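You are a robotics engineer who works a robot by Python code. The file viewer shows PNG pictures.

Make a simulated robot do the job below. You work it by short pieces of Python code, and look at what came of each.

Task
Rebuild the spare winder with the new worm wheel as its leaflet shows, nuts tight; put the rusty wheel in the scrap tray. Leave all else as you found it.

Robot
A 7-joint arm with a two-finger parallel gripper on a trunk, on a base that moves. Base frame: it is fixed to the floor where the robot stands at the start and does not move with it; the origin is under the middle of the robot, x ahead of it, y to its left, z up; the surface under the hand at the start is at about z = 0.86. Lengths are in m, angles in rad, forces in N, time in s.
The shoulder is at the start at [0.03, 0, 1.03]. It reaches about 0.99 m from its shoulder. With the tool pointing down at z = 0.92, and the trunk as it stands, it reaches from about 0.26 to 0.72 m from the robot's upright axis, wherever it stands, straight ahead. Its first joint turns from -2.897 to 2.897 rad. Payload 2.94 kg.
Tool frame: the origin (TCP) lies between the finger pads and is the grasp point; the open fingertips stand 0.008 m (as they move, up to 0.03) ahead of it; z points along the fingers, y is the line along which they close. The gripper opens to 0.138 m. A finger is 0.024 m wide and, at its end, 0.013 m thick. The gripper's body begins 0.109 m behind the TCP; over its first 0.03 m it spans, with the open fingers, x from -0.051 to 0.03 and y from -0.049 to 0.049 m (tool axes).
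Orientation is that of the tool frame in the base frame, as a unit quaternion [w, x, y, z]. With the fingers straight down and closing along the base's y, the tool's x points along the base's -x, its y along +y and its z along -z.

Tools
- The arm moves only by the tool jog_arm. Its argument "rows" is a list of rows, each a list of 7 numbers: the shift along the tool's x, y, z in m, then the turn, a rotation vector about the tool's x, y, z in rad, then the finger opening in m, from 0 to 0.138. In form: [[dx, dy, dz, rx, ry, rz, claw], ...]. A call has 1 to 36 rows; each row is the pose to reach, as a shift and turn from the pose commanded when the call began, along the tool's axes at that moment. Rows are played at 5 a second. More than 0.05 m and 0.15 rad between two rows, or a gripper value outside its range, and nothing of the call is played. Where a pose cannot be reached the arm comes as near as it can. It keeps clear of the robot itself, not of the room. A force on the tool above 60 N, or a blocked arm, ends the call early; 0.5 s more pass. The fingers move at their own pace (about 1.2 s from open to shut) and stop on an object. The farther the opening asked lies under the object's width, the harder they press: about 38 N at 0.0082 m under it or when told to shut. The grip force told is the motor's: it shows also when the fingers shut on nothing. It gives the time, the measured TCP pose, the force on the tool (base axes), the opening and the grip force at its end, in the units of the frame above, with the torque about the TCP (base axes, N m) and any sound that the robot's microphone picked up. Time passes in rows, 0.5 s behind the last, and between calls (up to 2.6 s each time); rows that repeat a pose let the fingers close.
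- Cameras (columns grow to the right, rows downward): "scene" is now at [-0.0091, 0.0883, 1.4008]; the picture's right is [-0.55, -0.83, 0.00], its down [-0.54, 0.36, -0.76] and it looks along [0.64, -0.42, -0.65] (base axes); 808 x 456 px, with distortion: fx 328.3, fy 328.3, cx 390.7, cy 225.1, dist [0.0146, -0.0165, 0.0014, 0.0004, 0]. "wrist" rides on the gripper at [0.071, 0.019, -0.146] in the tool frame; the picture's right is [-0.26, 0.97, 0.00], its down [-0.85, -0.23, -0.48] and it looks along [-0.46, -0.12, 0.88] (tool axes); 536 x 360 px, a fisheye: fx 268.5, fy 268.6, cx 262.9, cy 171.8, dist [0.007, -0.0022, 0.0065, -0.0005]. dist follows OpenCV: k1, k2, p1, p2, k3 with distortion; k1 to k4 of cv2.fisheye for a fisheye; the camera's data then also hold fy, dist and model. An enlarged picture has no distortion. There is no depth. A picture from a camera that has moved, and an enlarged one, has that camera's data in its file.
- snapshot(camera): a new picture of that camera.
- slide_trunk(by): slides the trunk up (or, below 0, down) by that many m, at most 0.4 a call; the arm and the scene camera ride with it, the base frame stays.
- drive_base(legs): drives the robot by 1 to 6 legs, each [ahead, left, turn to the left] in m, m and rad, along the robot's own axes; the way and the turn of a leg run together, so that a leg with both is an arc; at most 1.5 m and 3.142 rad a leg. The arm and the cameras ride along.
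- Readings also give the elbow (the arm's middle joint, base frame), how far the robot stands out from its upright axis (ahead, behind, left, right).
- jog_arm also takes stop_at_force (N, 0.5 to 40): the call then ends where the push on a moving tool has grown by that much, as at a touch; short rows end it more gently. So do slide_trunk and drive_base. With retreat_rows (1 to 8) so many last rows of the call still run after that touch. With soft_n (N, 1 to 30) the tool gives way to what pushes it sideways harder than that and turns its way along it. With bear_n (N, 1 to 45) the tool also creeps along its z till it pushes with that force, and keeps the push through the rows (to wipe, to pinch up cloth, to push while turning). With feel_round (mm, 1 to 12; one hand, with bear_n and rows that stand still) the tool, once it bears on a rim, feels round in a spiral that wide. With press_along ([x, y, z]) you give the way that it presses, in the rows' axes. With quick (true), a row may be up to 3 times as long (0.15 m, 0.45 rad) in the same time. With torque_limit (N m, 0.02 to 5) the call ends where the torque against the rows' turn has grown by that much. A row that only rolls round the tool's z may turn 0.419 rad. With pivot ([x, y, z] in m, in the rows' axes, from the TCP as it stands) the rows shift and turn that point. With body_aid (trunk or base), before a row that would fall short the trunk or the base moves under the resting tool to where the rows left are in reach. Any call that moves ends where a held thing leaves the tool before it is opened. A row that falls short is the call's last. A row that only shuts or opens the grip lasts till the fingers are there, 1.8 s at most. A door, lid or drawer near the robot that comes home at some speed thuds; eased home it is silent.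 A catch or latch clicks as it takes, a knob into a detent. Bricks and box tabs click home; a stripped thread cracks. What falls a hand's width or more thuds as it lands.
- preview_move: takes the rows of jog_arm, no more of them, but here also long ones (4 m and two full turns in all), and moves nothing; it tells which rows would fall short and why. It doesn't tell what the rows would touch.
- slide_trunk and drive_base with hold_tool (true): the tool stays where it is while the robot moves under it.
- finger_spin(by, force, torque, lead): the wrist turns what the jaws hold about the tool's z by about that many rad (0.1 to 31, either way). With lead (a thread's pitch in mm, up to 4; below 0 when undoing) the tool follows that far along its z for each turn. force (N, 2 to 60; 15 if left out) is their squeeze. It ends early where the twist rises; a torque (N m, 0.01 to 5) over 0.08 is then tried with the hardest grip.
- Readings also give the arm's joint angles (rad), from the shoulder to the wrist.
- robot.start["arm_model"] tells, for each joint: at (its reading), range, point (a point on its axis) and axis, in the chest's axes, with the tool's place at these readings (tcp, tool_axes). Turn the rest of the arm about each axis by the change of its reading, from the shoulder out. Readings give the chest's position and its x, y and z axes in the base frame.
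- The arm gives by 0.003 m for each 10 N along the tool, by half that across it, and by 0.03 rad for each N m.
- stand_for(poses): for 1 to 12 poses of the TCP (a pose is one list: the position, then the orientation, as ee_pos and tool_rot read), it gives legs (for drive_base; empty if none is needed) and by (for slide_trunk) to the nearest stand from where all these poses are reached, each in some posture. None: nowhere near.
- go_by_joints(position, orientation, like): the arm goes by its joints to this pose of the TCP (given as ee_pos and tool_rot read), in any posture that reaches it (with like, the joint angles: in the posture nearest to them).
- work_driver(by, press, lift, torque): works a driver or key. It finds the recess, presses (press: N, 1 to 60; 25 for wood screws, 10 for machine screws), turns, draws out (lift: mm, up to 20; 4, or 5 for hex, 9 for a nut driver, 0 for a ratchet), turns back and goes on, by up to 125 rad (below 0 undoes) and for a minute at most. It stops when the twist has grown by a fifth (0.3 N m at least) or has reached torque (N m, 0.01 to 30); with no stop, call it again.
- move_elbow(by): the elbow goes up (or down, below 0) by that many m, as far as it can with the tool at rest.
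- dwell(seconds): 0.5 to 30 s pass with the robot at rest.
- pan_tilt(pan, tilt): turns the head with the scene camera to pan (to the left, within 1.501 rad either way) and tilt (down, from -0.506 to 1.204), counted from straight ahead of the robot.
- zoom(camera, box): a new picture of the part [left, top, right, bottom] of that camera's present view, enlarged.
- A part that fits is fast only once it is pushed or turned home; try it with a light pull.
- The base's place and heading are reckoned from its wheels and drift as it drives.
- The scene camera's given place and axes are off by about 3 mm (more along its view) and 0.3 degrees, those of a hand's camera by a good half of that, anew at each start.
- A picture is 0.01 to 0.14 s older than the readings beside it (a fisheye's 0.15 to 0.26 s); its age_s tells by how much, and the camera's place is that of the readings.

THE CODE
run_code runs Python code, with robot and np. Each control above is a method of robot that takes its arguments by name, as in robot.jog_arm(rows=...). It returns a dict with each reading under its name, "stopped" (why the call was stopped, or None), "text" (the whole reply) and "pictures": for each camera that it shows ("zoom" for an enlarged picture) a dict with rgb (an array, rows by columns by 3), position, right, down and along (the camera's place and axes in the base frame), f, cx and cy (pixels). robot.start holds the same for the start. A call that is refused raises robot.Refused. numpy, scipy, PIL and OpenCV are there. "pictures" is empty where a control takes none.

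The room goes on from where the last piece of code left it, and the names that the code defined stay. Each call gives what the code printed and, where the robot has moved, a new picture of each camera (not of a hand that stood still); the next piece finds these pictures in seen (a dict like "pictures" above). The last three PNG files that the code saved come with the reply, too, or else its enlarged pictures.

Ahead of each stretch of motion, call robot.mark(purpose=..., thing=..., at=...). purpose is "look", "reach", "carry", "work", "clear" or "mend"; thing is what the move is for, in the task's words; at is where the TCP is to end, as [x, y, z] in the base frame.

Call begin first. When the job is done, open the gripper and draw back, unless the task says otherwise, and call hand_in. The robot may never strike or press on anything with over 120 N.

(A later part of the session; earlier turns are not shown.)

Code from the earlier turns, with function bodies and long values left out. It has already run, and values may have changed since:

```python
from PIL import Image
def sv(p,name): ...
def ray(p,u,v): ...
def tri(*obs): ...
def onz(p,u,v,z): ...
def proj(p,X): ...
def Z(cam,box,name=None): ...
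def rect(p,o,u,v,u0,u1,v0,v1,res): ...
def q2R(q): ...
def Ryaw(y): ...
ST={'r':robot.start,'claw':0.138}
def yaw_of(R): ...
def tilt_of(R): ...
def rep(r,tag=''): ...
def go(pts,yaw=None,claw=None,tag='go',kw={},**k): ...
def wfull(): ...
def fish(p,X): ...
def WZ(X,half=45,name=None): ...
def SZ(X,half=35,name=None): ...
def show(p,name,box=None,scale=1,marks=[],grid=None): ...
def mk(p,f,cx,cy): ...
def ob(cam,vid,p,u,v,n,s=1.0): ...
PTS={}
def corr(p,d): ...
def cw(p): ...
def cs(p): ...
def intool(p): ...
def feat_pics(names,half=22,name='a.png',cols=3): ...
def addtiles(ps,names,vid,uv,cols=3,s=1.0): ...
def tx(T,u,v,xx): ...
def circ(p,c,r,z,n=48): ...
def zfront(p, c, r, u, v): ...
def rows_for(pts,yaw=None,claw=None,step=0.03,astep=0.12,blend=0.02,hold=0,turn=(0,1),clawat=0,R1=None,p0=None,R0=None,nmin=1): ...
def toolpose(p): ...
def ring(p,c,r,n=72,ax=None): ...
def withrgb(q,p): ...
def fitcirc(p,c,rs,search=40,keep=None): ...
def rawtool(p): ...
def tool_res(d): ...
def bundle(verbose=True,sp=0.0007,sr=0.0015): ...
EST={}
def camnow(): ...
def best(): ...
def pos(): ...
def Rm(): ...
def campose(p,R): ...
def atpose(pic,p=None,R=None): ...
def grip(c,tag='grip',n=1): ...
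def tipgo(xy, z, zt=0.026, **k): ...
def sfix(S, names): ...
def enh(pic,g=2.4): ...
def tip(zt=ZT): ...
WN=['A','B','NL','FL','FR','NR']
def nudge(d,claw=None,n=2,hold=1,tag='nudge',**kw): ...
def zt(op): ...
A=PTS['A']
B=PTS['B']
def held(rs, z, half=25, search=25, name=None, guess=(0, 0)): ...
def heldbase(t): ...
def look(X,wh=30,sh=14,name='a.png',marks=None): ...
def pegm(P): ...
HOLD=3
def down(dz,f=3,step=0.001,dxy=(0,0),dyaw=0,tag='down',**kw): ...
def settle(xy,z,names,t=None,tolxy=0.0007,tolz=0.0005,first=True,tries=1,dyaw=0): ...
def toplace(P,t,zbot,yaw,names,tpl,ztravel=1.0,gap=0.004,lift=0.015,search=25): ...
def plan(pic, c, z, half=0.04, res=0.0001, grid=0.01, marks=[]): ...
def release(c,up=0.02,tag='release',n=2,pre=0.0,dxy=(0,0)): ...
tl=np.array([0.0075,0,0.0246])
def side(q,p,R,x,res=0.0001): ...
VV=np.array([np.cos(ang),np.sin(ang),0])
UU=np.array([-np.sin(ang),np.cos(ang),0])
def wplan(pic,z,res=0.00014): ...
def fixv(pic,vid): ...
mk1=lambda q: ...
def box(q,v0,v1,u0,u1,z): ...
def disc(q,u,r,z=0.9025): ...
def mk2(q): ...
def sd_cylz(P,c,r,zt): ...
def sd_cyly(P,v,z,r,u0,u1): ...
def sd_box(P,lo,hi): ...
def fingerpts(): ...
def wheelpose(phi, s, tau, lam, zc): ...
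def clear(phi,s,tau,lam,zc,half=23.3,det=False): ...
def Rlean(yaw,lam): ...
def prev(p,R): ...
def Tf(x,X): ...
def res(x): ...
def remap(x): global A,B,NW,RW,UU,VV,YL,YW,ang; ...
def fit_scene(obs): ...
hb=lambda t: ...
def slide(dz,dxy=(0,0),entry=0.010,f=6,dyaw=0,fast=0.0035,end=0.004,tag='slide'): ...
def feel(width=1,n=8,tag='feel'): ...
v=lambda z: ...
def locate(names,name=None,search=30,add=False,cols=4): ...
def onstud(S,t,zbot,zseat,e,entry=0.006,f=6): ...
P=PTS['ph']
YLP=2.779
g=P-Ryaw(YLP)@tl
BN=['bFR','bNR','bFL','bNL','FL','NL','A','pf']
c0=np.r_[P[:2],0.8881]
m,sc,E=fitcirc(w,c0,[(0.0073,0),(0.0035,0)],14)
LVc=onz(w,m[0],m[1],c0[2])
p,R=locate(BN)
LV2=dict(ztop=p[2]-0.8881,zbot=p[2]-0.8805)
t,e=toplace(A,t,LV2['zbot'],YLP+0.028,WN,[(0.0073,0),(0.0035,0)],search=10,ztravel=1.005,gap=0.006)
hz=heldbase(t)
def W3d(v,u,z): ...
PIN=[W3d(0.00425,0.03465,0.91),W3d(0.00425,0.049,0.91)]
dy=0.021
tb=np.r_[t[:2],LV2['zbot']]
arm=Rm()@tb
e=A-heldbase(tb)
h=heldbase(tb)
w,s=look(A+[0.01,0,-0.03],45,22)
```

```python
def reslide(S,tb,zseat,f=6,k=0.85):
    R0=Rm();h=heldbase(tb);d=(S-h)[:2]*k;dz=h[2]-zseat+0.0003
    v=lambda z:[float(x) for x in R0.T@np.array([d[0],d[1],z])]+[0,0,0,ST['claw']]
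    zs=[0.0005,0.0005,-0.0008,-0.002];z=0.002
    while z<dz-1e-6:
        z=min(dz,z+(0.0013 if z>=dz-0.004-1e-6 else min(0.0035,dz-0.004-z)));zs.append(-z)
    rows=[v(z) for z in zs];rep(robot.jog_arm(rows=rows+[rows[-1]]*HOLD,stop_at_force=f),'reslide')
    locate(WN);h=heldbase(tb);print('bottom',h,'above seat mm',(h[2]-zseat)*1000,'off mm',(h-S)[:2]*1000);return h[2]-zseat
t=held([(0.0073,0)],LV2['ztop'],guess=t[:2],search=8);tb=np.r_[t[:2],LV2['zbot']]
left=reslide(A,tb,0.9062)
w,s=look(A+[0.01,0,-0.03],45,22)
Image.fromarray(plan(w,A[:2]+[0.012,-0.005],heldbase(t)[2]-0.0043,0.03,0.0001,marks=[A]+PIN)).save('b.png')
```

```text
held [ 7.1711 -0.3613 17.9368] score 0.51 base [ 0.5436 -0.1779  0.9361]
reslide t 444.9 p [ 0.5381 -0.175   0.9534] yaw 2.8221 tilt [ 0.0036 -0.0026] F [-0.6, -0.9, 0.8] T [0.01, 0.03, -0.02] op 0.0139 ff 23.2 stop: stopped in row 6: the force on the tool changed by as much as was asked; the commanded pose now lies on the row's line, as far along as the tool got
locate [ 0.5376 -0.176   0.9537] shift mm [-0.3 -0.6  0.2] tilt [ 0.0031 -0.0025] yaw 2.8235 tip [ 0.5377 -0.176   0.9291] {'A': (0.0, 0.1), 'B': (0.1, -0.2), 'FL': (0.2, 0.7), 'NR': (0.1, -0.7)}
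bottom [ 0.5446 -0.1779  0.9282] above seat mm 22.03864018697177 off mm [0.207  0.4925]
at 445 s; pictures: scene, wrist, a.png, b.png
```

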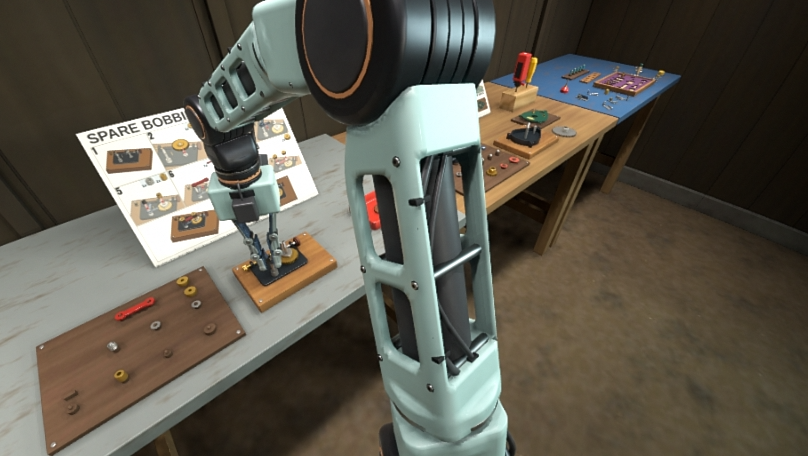

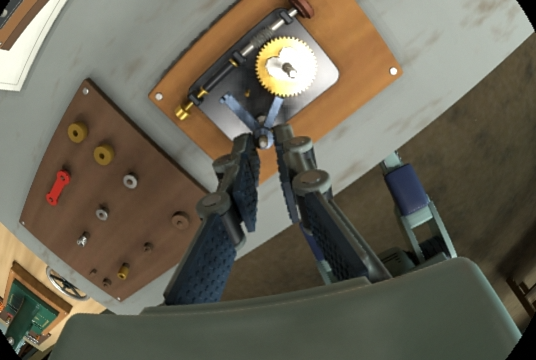

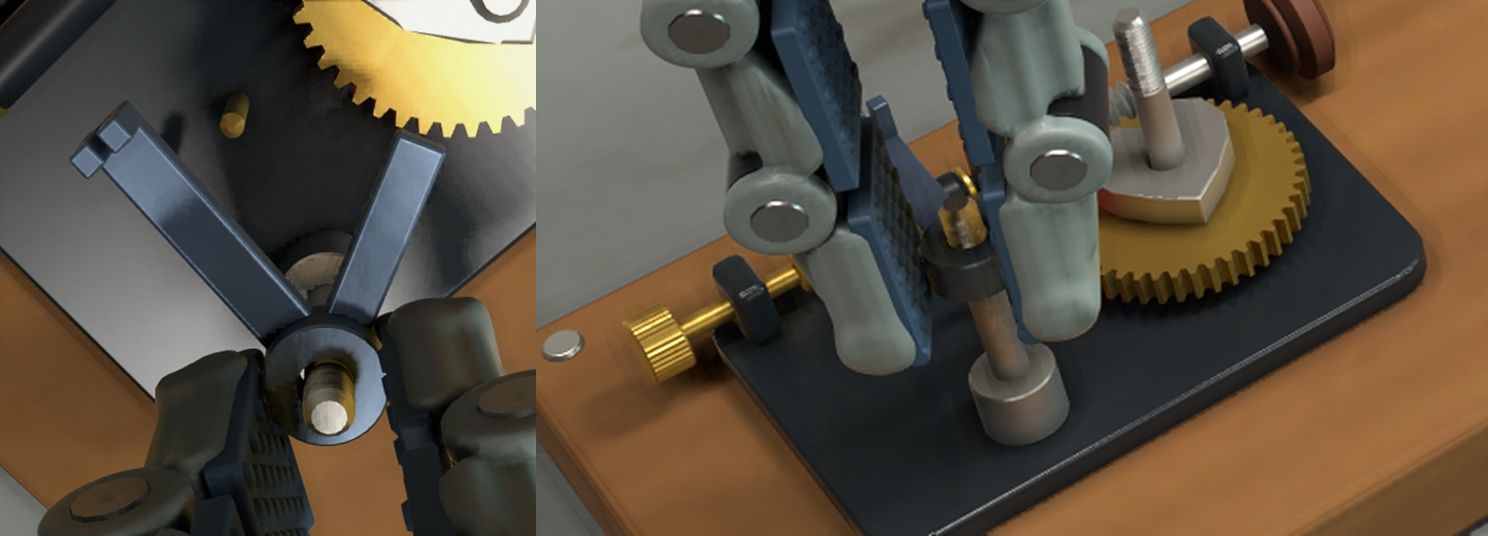

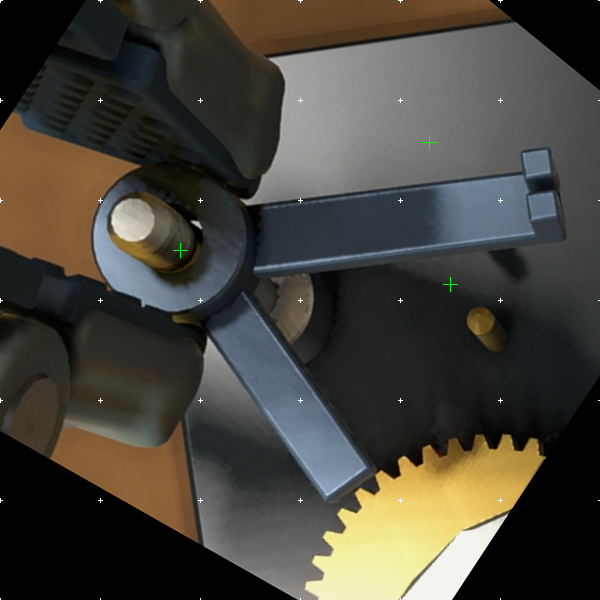

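```python
robot.mark(purpose='work',thing='blue lever',at=list(pos()-[0,0,0.022]))
feel(1,8)
locate(WN);h=heldbase(tb);print('bottom',h,'above seat mm',(h[2]-0.9062)*1000,'off mm',(h-A)[:2]*1000)
w,s=look(A+[0.01,0,-0.03],45,22)
Image.fromarray(plan(w,A[:2]+[0.012,-0.005],heldbase(t)[2]-0.0043,0.03,0.0001,marks=[A]+PIN)).save('b.png')
```

```text
feel t 463.6 p [ 0.5372 -0.1756  0.9305] yaw 2.8221 tilt [ 0.003  -0.0066] F [-1.3, -1.0, 7.0] T [-0.01, -0.09, -0.06] op 0.0139 ff 23.2 stop: None
head pan, tilt: [-0.583, 0.702]
locate [ 0.5373 -0.1757  0.9298] shift mm [ 0.8  0.1 -0.3] tilt [ 0.0022 -0.0066] yaw 2.8183 tip [ 0.5374 -0.1759  0.9052] {'A': (-0.7, -0.3), 'B': (1.0, 0.1), 'FL': (-0.2, -1.4), 'NR': (0.0, 1.7)}
bottom [ 0.5443 -0.1778  0.9043] above seat mm -1.86914566400731 off mm [-0.12    0.6115]
at 464 s; pictures: scene, wrist, a.png, b.png
```

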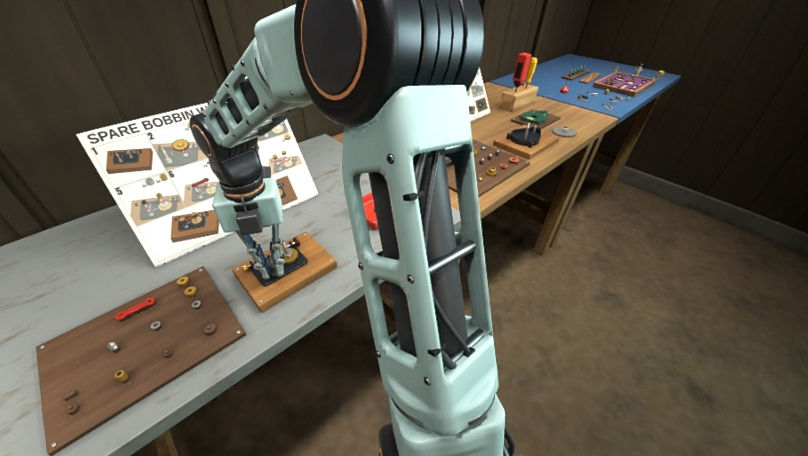

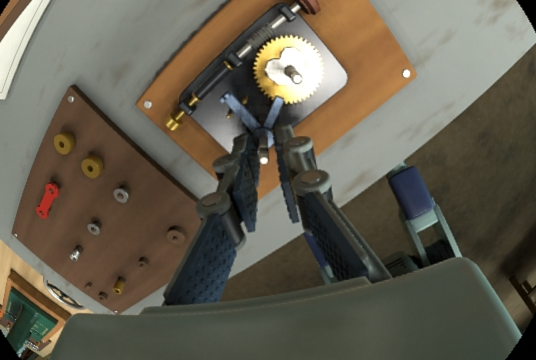

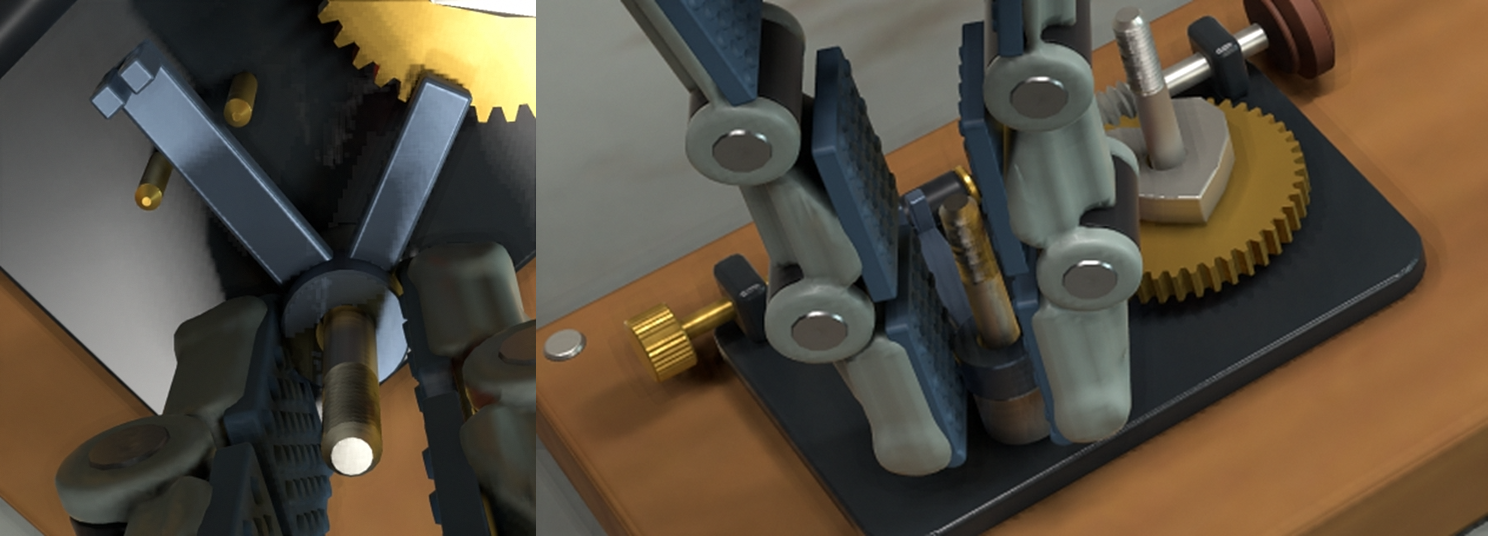

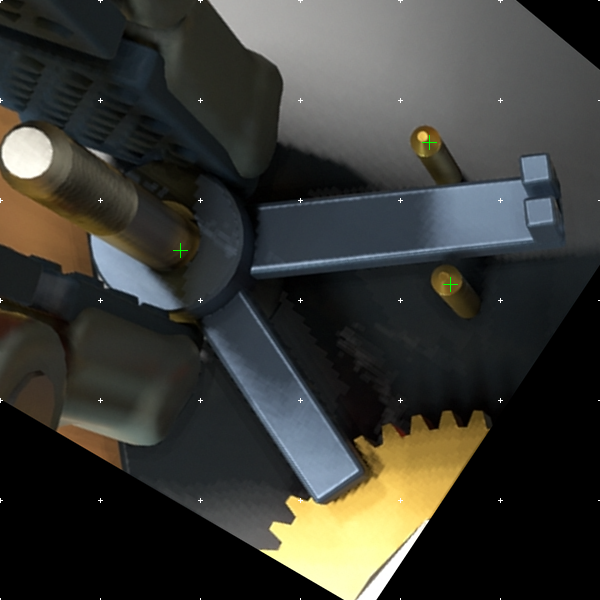

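```python
robot.mark(purpose='clear',thing='blue lever',at=list(pos()+[0,0,0.046]))
release(0.024,0.048,pre=-0.0018,n=4);EST['p']=EST['p']-[0,0,0.002]
P=PTS['pe'];YS=2.8
robot.mark(purpose='reach',thing='spring',at=[P[0],P[1],0.9075])
p=pos()
go([[p[0],p[1],0.995],[P[0],P[1],0.995],[P[0],P[1],0.923]],yaw=YS,turn=(0.04,0.88),hold=HOLD)
BN=['bFR','bNR','bFL','bNL','FL','NL','A','pf','ph']
locate(BN)
w,s=look(P,30,18)
c0=np.r_[P[:2],0.8903];m,sc,E=fitcirc(w,c0,[(0.0057,0),(0.0042,0)],20);SPc=onz(w,m[0],m[1],c0[2]);print(SPc,P,sc)
Image.fromarray(np.hstack([show(w,None,None,1,[E[::2]]),WZ(A-[0,0,0.03],30)['rgb']])).save('b.png')
```

```text
release t 465.6 p [ 0.539  -0.1773  0.9739] yaw 2.8323 tilt [-0.0006 -0.004 ] F [-1.0, -0.1, 0.3] T [-0.02, 0.01, 0.03] op 0.0244 ff 0.0 stop: None
go t 469.4 p [0.5424 0.1053 0.923 ] yaw 2.8143 tilt [-0.0036  0.0026] F [-0.4, 0.5, -0.4] T [0.01, 0.0, -0.01] op 0.0244 ff 0.0 stop: None
locate [0.5429 0.1052 0.9228] shift mm [ 0.4  0.3 -0.3] tilt [-0.003   0.0035] yaw 2.8145 tip [0.5428 0.1053 0.8982] {'bNR': (0.5, -0.0), 'bFL': (0.8, 1.0), 'bNL': (-1.3, 1.5), 'NL': (0.7, 0.2), 'pf': (-0.4, -0.3), 'ph': (0.1, -1.8)}
[0.5464 0.1055 0.8903] [0.5465 0.1049 0.885 ] 0.5550801375927308
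at 469 s; pictures: scene, wrist, a.png, b.png
```

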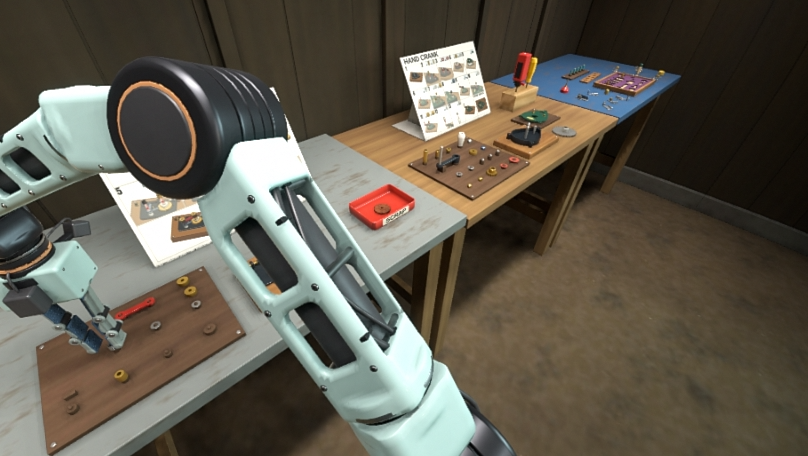

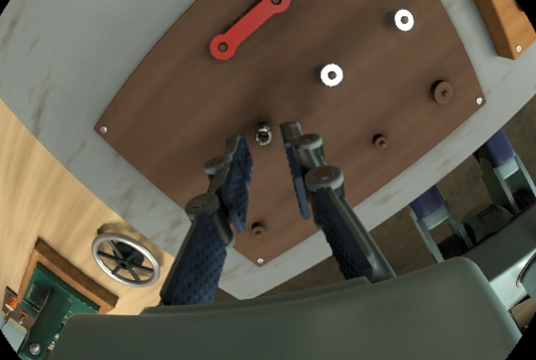

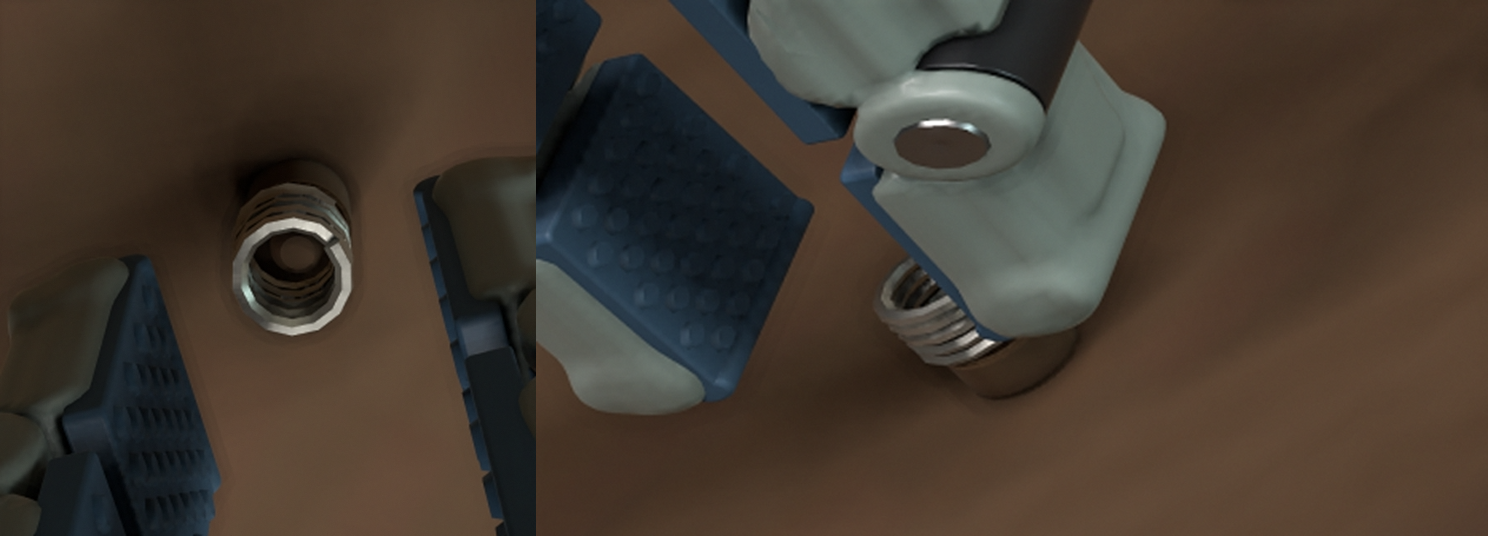

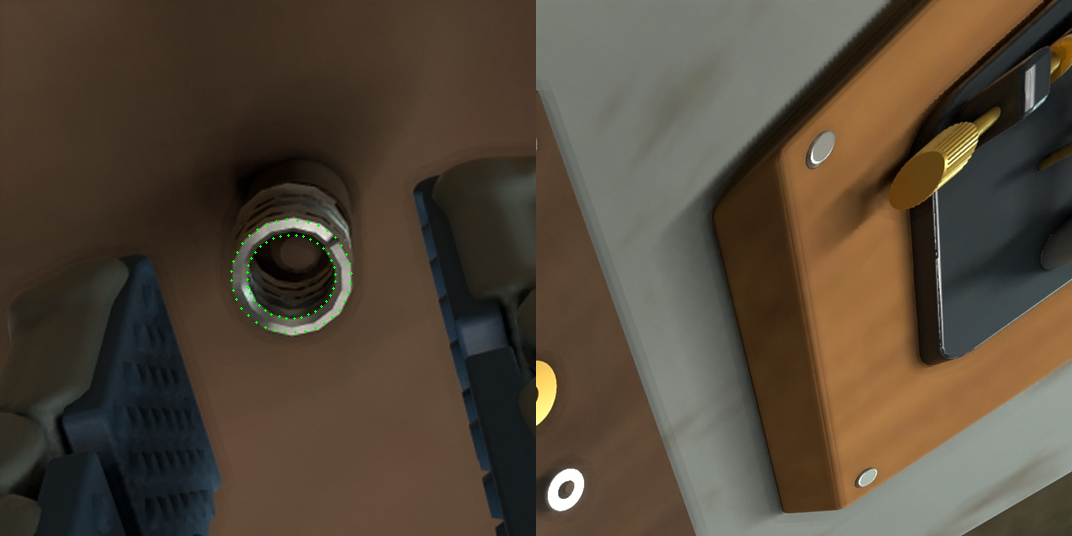

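```python
settle(SPc,0.9076,BN,tolxy=0.0013,tolz=0.001)
grip(0.007,n=3)
p,R=locate(BN)
SP2=dict(ztop=p[2]-0.8903,zbot=p[2]-0.8803)
t=held([(0.0057,0),(0.0042,0)],SP2['ztop'],search=15)
robot.mark(purpose='carry',thing='spring',at=[A[0],A[1],0.9138+SP2['zbot']])
t,e=toplace(A,t,SP2['zbot'],YS,WN,[(0.0057,0),(0.0042,0)],search=10,ztravel=1.005,gap=0.006)
w,s=look(A,35,22,name='b.png',marks=lambda q:[ring(q,heldbase(t),0.0057,24),ring(q,A,0.002,12)])
assert np.linalg.norm(e[:2])<0.004 and e[2]<-0.002
left=onstud(A,t,SP2['zbot'],0.9138,e,entry=0.009,f=4)
w,s=look(A-[0,0,0.025],35,18)
```

```text
settle t 470.9 p [0.5478 0.1053 0.9083] yaw 2.8143 tilt [-0.0036  0.0026] F [0.2, 0.1, -0.1] T [0.01, 0.02, 0.01] op 0.0244 ff 0.0 stop: None
locate [0.5474 0.105  0.908 ] shift mm [-0.1  0.1 -0.1] tilt [-0.0041  0.0043] yaw 2.8148 tip [0.5473 0.1051 0.8834] {'bNR': (0.1, 0.3), 'bFL': (0.4, 0.9), 'bNL': (-1.2, 1.4), 'pf': (0.4, -0.2), 'ph': (0.2, -1.7)}
left mm [-0.9076  0.3077 -0.4288]
grip t 472.1 p [0.5478 0.1053 0.9083] yaw 2.8143 tilt [-0.0036  0.0026] F [0.3, -0.1, -0.6] T [-0.03, 0.0, 0.01] op 0.0112 ff 14.7 stop: None
locate [0.5473 0.105  0.9081] shift mm [-0.1  0.1 -0.1] tilt [-0.0042  0.0043] yaw 2.8147 tip [0.5472 0.1051 0.8835] {'bNR': (0.1, 0.3), 'bFL': (0.4, 0.9), 'bNL': (-1.1, 1.5), 'pf': (0.4, -0.3), 'ph': (0.2, -1.7)}
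held [-1.3299 -0.2223 17.7622] score 0.43 base [0.5461 0.1057 0.8903]
go t 476.6 p [ 0.5455 -0.1787  0.9788] yaw 2.7978 tilt [-0.0007 -0.0039] F [0.0, -0.1, -0.6] T [-0.01, -0.02, 0.02] op 0.0112 ff 14.6 stop: None
locate [ 0.5455 -0.1792  0.9782] shift mm [ 0.8 -0.3 -0.3] tilt [-0.001  -0.0041] yaw 2.7966 tip [ 0.5454 -0.1793  0.9536] {'B': (-0.1, 0.3), 'FL': (0.1, -0.5), 'NR': (-0.1, -0.6)}
held [-0.6645  0.2447 17.7645] score 0.38 base [ 0.5447 -0.1793  0.9605]
to target mm [-0.3067  0.9025 -5.309 ]
slide t 479.6 p [ 0.5449 -0.178   0.9573] yaw 2.7978 tilt [ 0.0013 -0.0043] F [1.0, 0.1, 0.9] T [-0.01, -0.01, -0.01] op 0.0112 ff 15.0 stop: stopped in row 13: the force on the tool changed by as much as was asked; the commanded pose now lies on the row's line, as far along as the tool got
locate [ 0.5444 -0.1785  0.9565] shift mm [-0.5 -0.   0.1] tilt [ 0.001  -0.0054] yaw 2.7972 tip [ 0.5444 -0.1787  0.9319] {'A': (-0.2, -0.0), 'B': (0.3, 0.4), 'FL': (0.1, -0.2), 'NR': (0.1, -0.1)}
bottom [ 0.5437 -0.1787  0.9287] above seat mm 14.908779150671236 off mm [-0.6875 -0.2484]
at 480 s; pictures: scene, wrist, b.png, a.png
```

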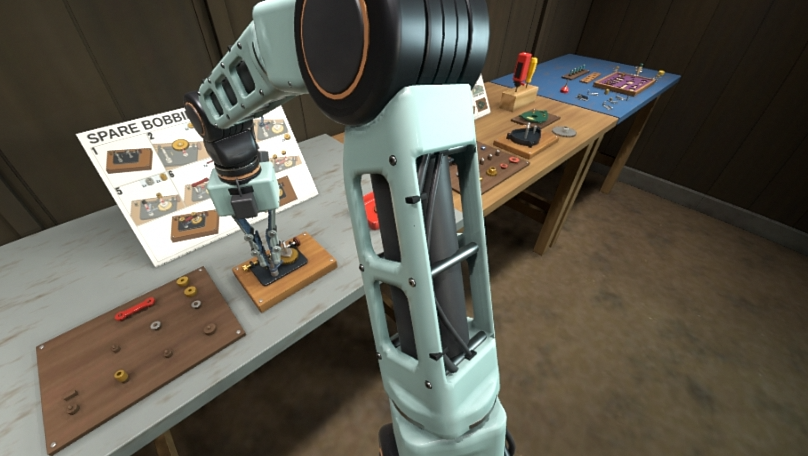

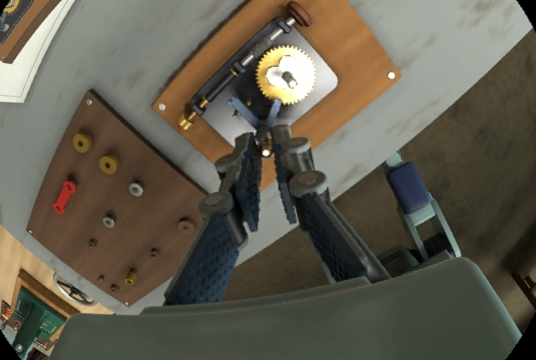

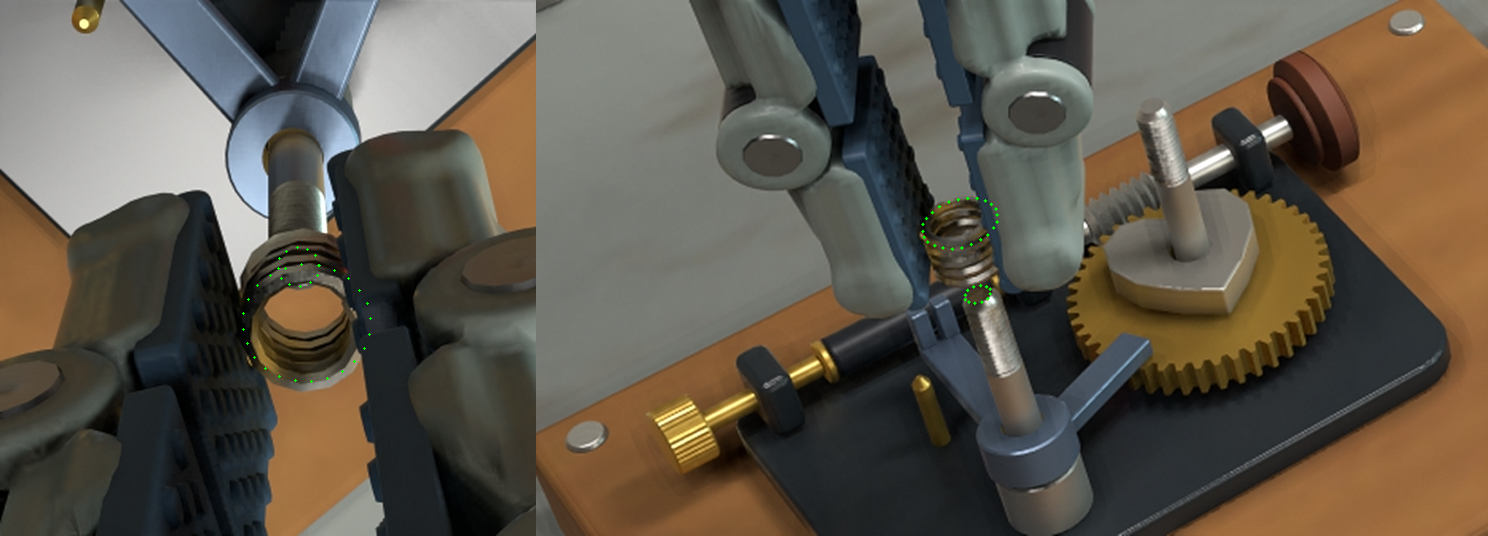

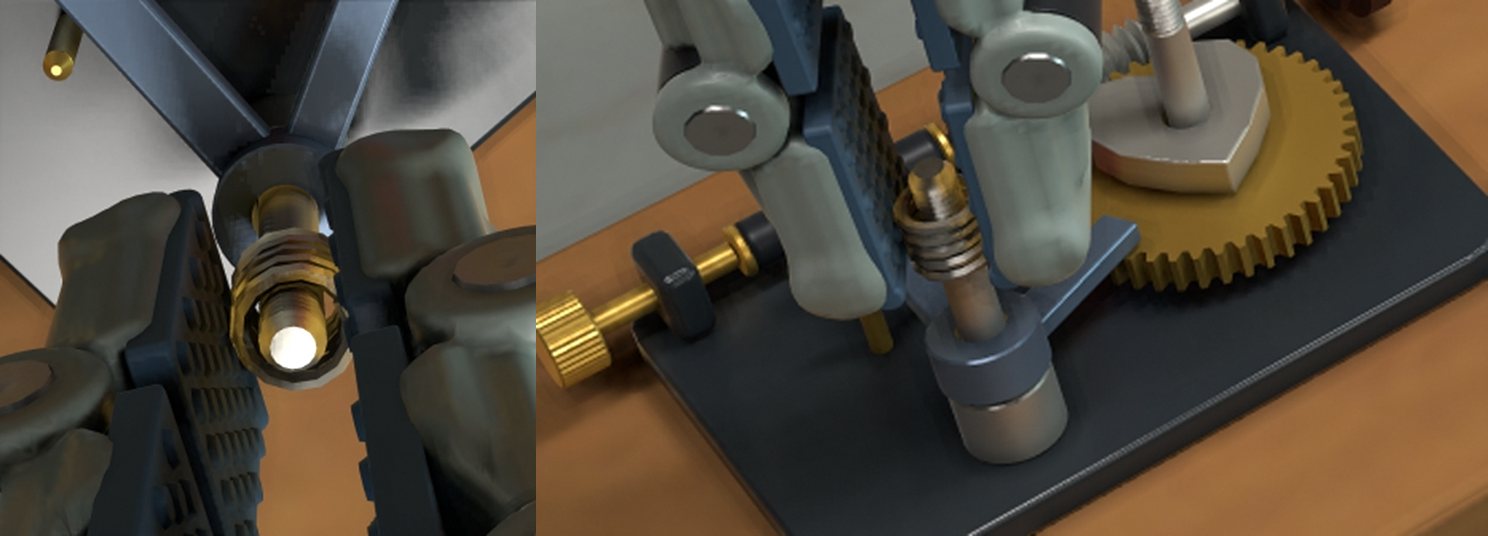

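```python
print(pos(), yaw_of(Rm()), ST)
w,s=look(PTS['A']+np.array([0,0,-0.015]),0.04,0.06)
```

```text
[ 0.5444 -0.1785  0.9565] 2.7972182043979616 {'r': {'stopped': "stopped in row 13: the force on the tool changed by as much as was asked; the commanded pose now lies on the row's line, as far along as the tool got", 'text': "time_s: 479.6\nee_pos: [0.5449, -0.178, 0.9573]\ntool_rot: [0.002, 0.985, -0.171, 0.001]\nforce: [1.0, 0.1, 0.9]\nft_torque: [-0.01, -0.01, -0.01]\nopening: 0.0112\nfinger_force: 15.0\njoint angles: [0.38, 0.356, 0.562, 1.749, -0.216, 1.098, -2.546]\nelbow: [0.2246, -0.2473, 1.3573]\njoints allow a turn about the tool's z of: [5.934, -1.222]\ntrunk travel left (down, up): [-0.252, 0.202]\nrobot x, y, heading: [0.0448, -0.2075, -0.004]\nstands out: [0.582, 0.283, 0.283, 0.283]\nchest position: [0.0464, -0.2092, 1.0311]\nchest axes: [[1.0, -0.0028, 0.0], [0.0028, 1.0, 0.0], [0.0, 0.0, 1.0]]\nhead pan, tilt: [-0.583, 0.702]\nstopped in row 13: the force on the tool changed by as much as was asked; the commanded pose now lies on the row's line, as far along as the tool got", 'time_s': 479.6, 'ee_pos': [0.5449, -0.178, 0.9573], 'tool_rot': [0.002, 0.985, -0.171, 0.001], 'force': [1.0, 0.1, 0.9], 'ft_torque': [-0.01, -0.01, -0.01], 'opening': 0.0112, 'finger_force': 15.0, 'joint angles': [0.38, 0.356, 0.562, 1.749, -0.216, 1.098, -2.546], 'elbow': [0.2246, -0.2473, 1.3573], "joints allow a turn about the tool's z of": [5.934, -1.222], 'trunk travel left (down, up)': [-0.252, 0.202], 'robot x, y, heading': [0.0448, -0.2075, -0.004], 'stands out': [0.582, 0.283, 0.283, 0.283], 'chest position': [0.0464, -0.2092, 1.0311], 'chest axes': [[1.0, -0.0028, 0.0], [0.0028, 1.0, 0.0], [0.0, 0.0, 1.0]], 'head pan, tilt': [-0.583, 0.702], 'stopped in row 13': "the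 force on the tool changed by as much as was asked; the commanded pose now lies on the row's line, as far along as the tool got", 'pictures': {}}, 'claw': 0.007}
at 480 s; pictures: a.png
```

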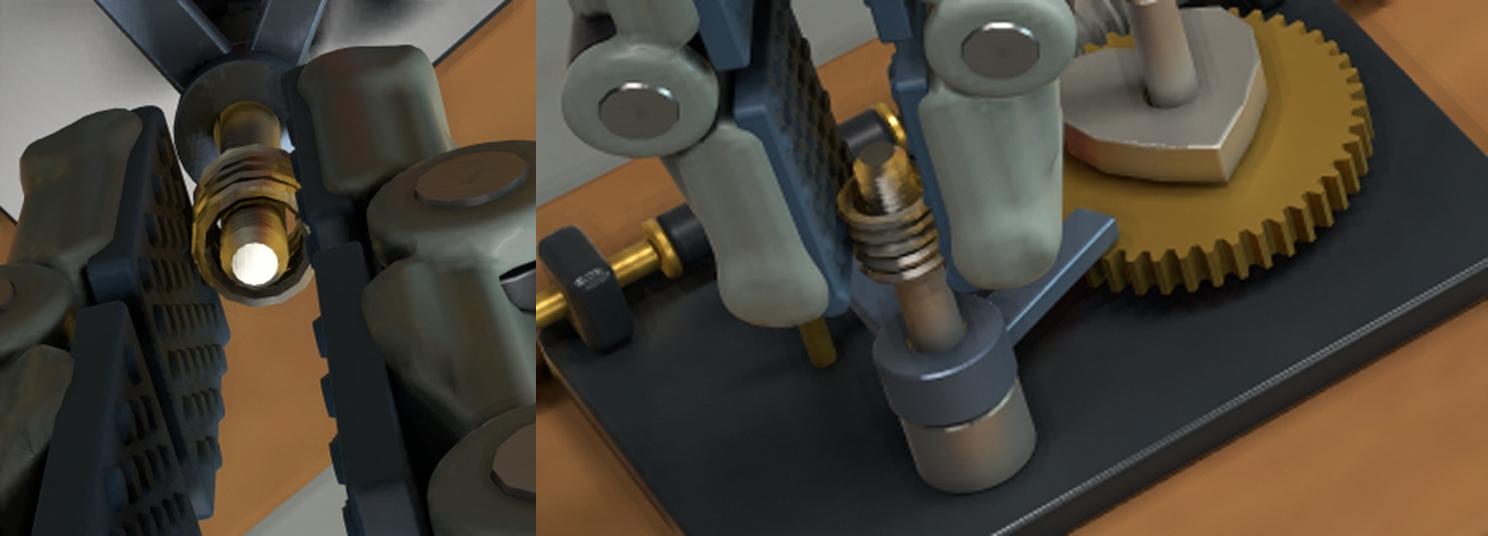

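```python
print(SP2,t)
print({k:np.round(v,4) for k,v in PTS.items()})
print(heldbase(np.array([-0.0013,-0.0002,SP2['zbot']]))-PTS['A'])
```

```text
{'ztop': np.float64(0.01775450825380831), 'zbot': np.float64(0.02775450825380832)} [-0.0007  0.0002  0.0178]
{'A': array([ 0.5444, -0.1784,  0.9452]), 'B': array([ 0.5722, -0.2168,  0.9453]), 'FL': array([ 0.6101, -0.1175,  0.8892]), 'FR': array([ 0.6336, -0.2775,  0.889 ]), 'NL': array([ 0.4996, -0.1337,  0.8891]), 'NW': array([ 0.497 , -0.0391,  0.8893]), 'bFL': array([0.6268, 0.2182, 0.8739]), 'bFR': array([ 0.666 , -0.051 ,  0.8744]), 'bNR': array([ 0.4664, -0.08  ,  0.874 ]), 'pa': array([ 0.566 , -0.0289,  0.8859]), 'NR': array([ 0.5229, -0.2937,  0.8889]), 'bNL': array([0.427 , 0.1895, 0.8736]), 'pb': array([0.6206, 0.0458, 0.8859]), 'pc': array([0.5559, 0.0401, 0.8858]), 'pd': array([0.6139, 0.093 , 0.8853]), 'pe': array([0.5465, 0.1049, 0.885 ]), 'pf': array([0.4867, 0.0301, 0.8854]), 'pg': array([0.4774, 0.0948, 0.885 ]), 'ph': array([0.4674, 0.1636, 0.8852]), 'N1': array([ 0.6422, -0.0166,  0.8845]), 'N2': array([ 0.6045, -0.025 ,  0.8845]), 'TC': array([ 0.6382, -0.4991,  0.8916])}
[-0.0011  0.0004 -0.0165]
at 480 s; pictures: none, as the robot has not moved
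```

```python
A=PTS['A'];B=PTS['B']
robot.mark(purpose='carry',thing='spring',at=[float(A[0]),float(A[1]),0.9416])
tb=np.array([-0.0013,-0.0002,SP2['zbot']])
left=reslide(A,tb,0.9138,f=4)
w,s=look(A+np.array([0,0,-0.022]),30,16)
```

```text
reslide t 481.3 p [ 0.5451 -0.1789  0.9566] yaw 2.7978 tilt [-0.0007 -0.0039] F [0.4, -0.1, 0.0] T [-0.01, 0.0, 0.01] op 0.0112 ff 14.7 stop: stopped in row 6: the force on the tool changed by as much as was asked; the commanded pose now lies on the row's line, as far along as the tool got
locate [ 0.5449 -0.178   0.9565] shift mm [-0.6  0.2  0. ] tilt [-0.0004 -0.0046] yaw 2.7962 tip [ 0.5449 -0.1781  0.9319] {'A': (-0.1, 0.1), 'B': (0.1, 0.5), 'FL': (0.2, -0.0), 'NR': (-0.1, -0.6)}
bottom [ 0.5437 -0.1775  0.9288] above seat mm 14.954104264969015 off mm [-0.6984  0.9854]
at 481 s; pictures: scene, wrist, a.png
```

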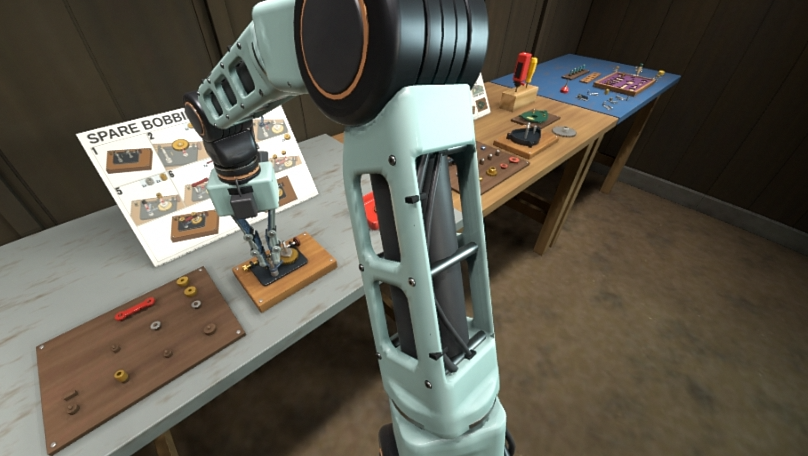

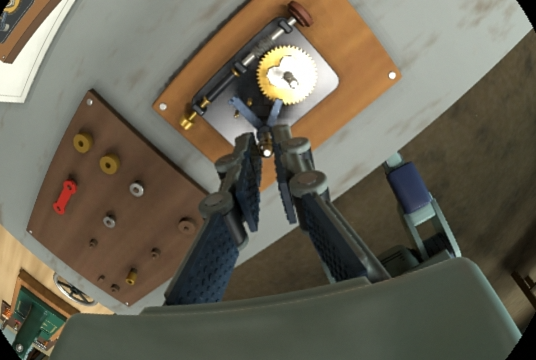

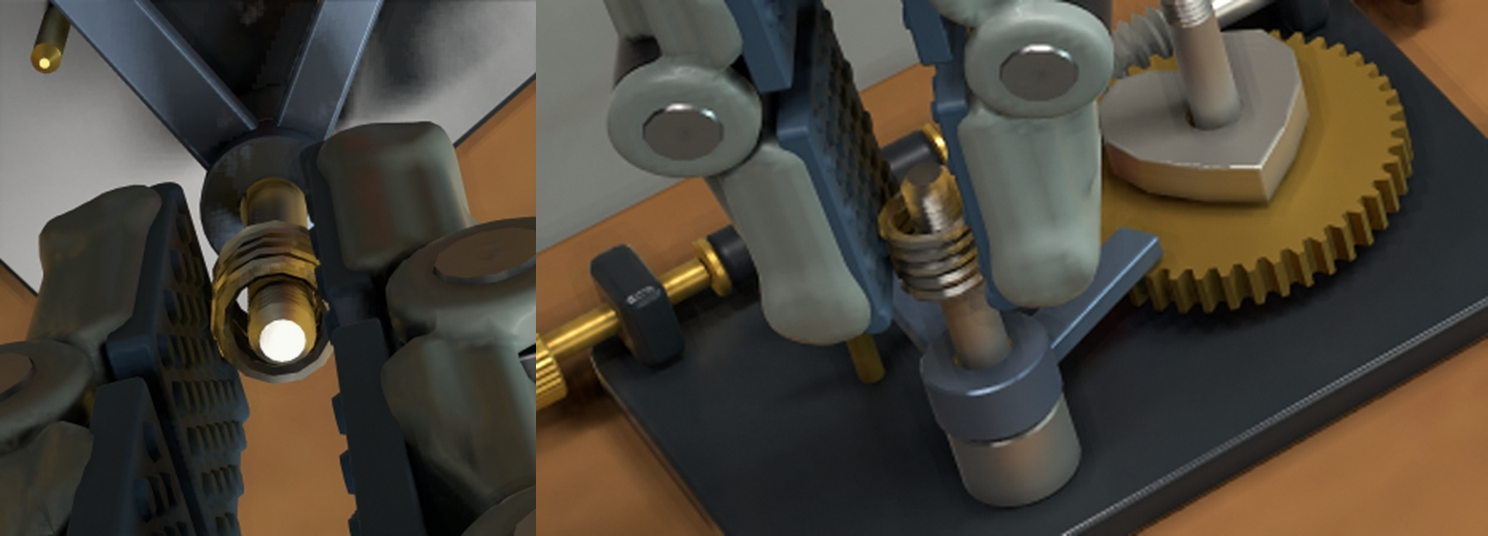

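```python
p,R=best()
c=p+R@[-0.0013,-0.0002,SP2['ztop']]
w=atpose(WZ(c,14))
def circ(w,c,r,n=90):
    return np.array([proj(w,c+r*np.array([np.cos(a),np.sin(a),0])) for a in np.linspace(0,2*np.pi,n)])
cb=p+R@[-0.0013,-0.0002,SP2['zbot']]
E=[circ(w,c,0.0058),circ(w,c,0.0042),circ(w,A,0.002),circ(w,np.r_[A[:2],0.9285],0.003),circ(w,cb,0.0058)]
show(w,'a.png',None,2,E)
print(R.T@(np.r_[A[:2],c[2]]-p)*1000)
```

```text
[-0.2974  0.5352 17.759 ]
at 481 s; pictures: a.png
```

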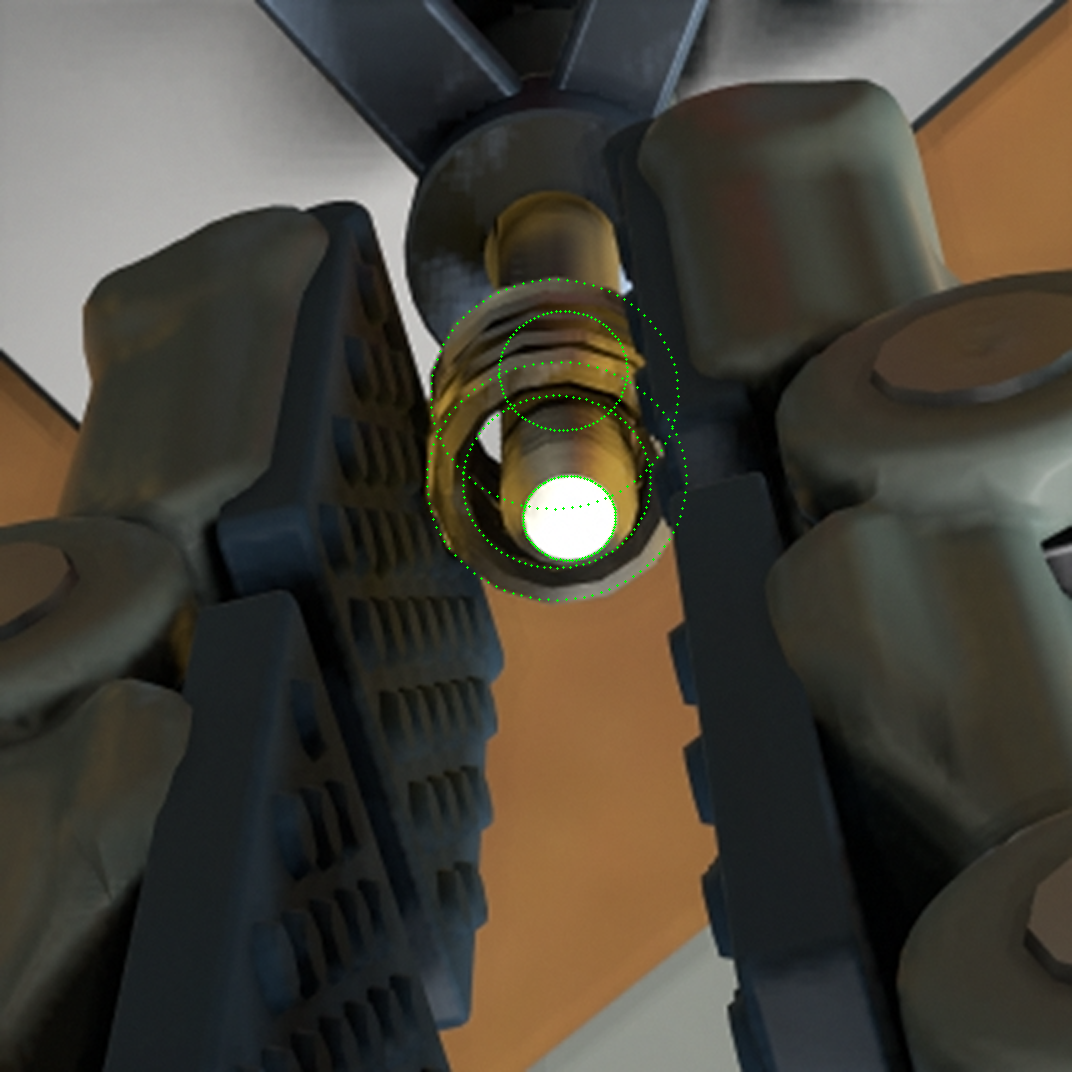

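```python
left=reslide(A,tb,0.9138,f=4,k=1.0)
w,s=look(A+np.array([0,0,-0.022]),30,16)
```

```text
reslide t 484.2 p [ 0.5458 -0.1787  0.9428] yaw 2.7958 tilt [0.0003 0.002 ] F [-3.0, 2.0, 1.2] T [0.09, 0.08, -0.04] op 0.0112 ff 15.2 stop: None
locate [ 0.5458 -0.1792  0.942 ] shift mm [-0.1  0.1 -0.2] tilt [-0.0014  0.0004] yaw 2.7962 tip [ 0.5458 -0.1792  0.9174] {'A': (-0.8, 0.1), 'B': (-0.4, 0.6), 'FL': (1.4, -0.6), 'NR': (1.1, -0.5)}
bottom [ 0.5446 -0.1785  0.9143] above seat mm 0.46318482777885084 off mm [ 0.1986 -0.1082]
at 484 s; pictures: scene, wrist, a.png
```

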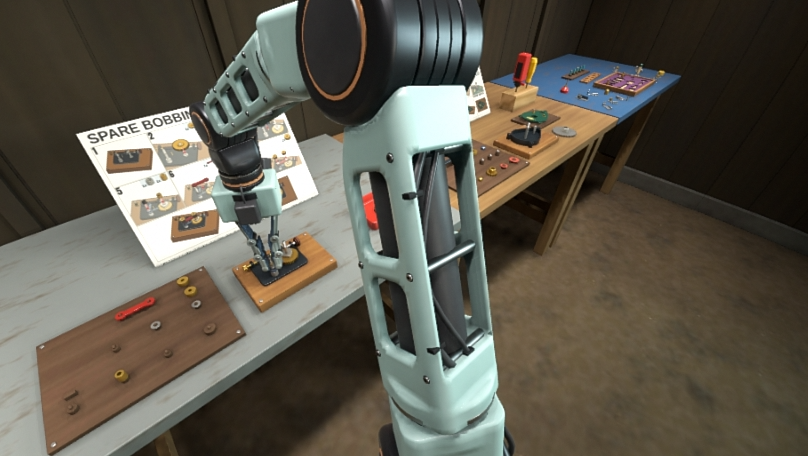

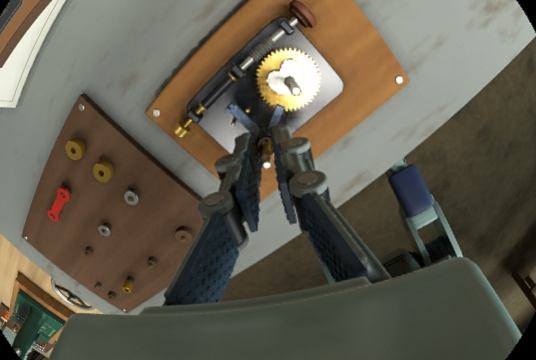

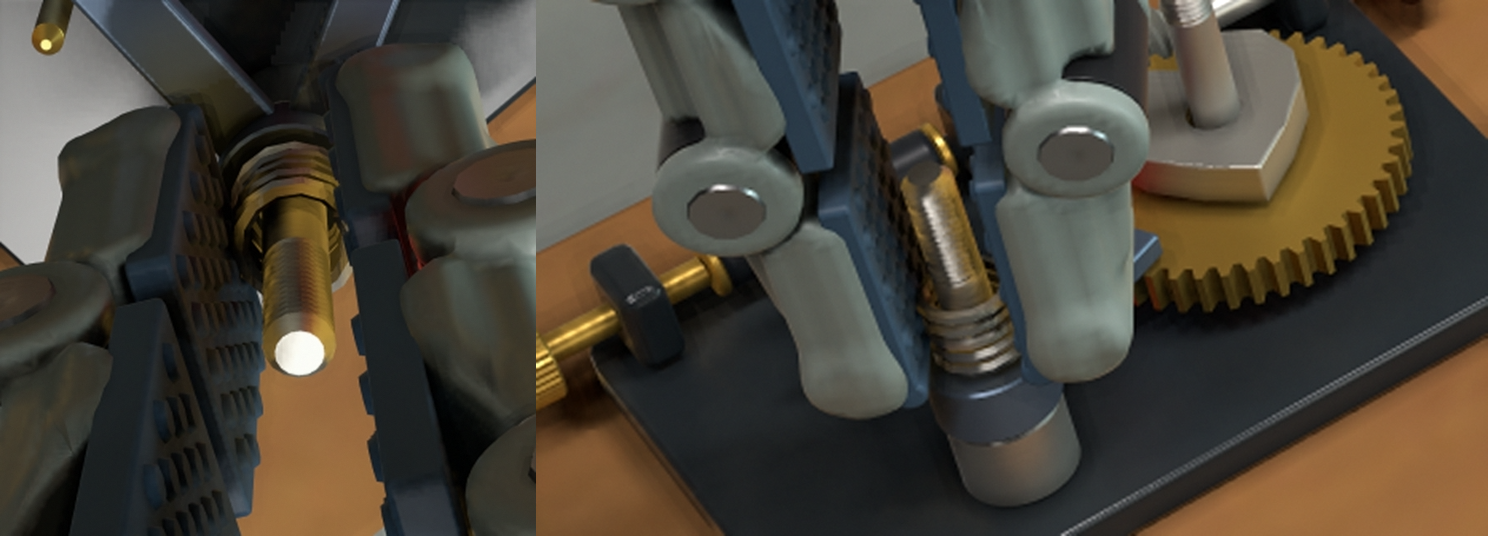

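```python
robot.mark(purpose='clear',thing='spring',at=[float(A[0]),float(A[1]),0.98])
release(0.024,up=0.036,n=3)
P=PTS['pg']
robot.mark(purpose='reach',thing='sleeve',at=[float(P[0]),float(P[1]),0.910])
p=pos()
go([[p[0],p[1],0.985],[P[0],P[1],0.975],[P[0],P[1],0.9245]],yaw=2.6,claw=0.024,turn=(0.1,0.8),hold=HOLD,step=0.027)
locate(BN+['pe'],name='l.png')
w,s=look(P+np.array([0,0,0.005]),22,14)
```

```text
release t 485.7 p [ 0.5458 -0.1795  0.9772] yaw 2.7978 tilt [0.0007 0.0039] F [-0.8, 0.3, -0.4] T [0.03, 0.01, 0.0] op 0.0237 ff 0.0 stop: None
go t 489.6 p [0.4789 0.0963 0.9246] yaw 2.6031 tilt [0.0044 0.0009] F [0.7, -0.3, -0.1] T [0.02, 0.01, 0.01] op 0.0237 ff 0.1 stop: None
locate [0.478  0.0949 0.9239] shift mm [-1.1 -0.8 -0.2] tilt [0.0023 0.0004] yaw 2.6023 tip [0.478  0.0949 0.8993] {'bFL': (1.1, -0.0), 'bNL': (-0.8, 0.8), 'pf': (0.3, -0.9), 'pe': (0.5, 0.4)}
at 490 s; pictures: scene, wrist, l.png, a.png
```

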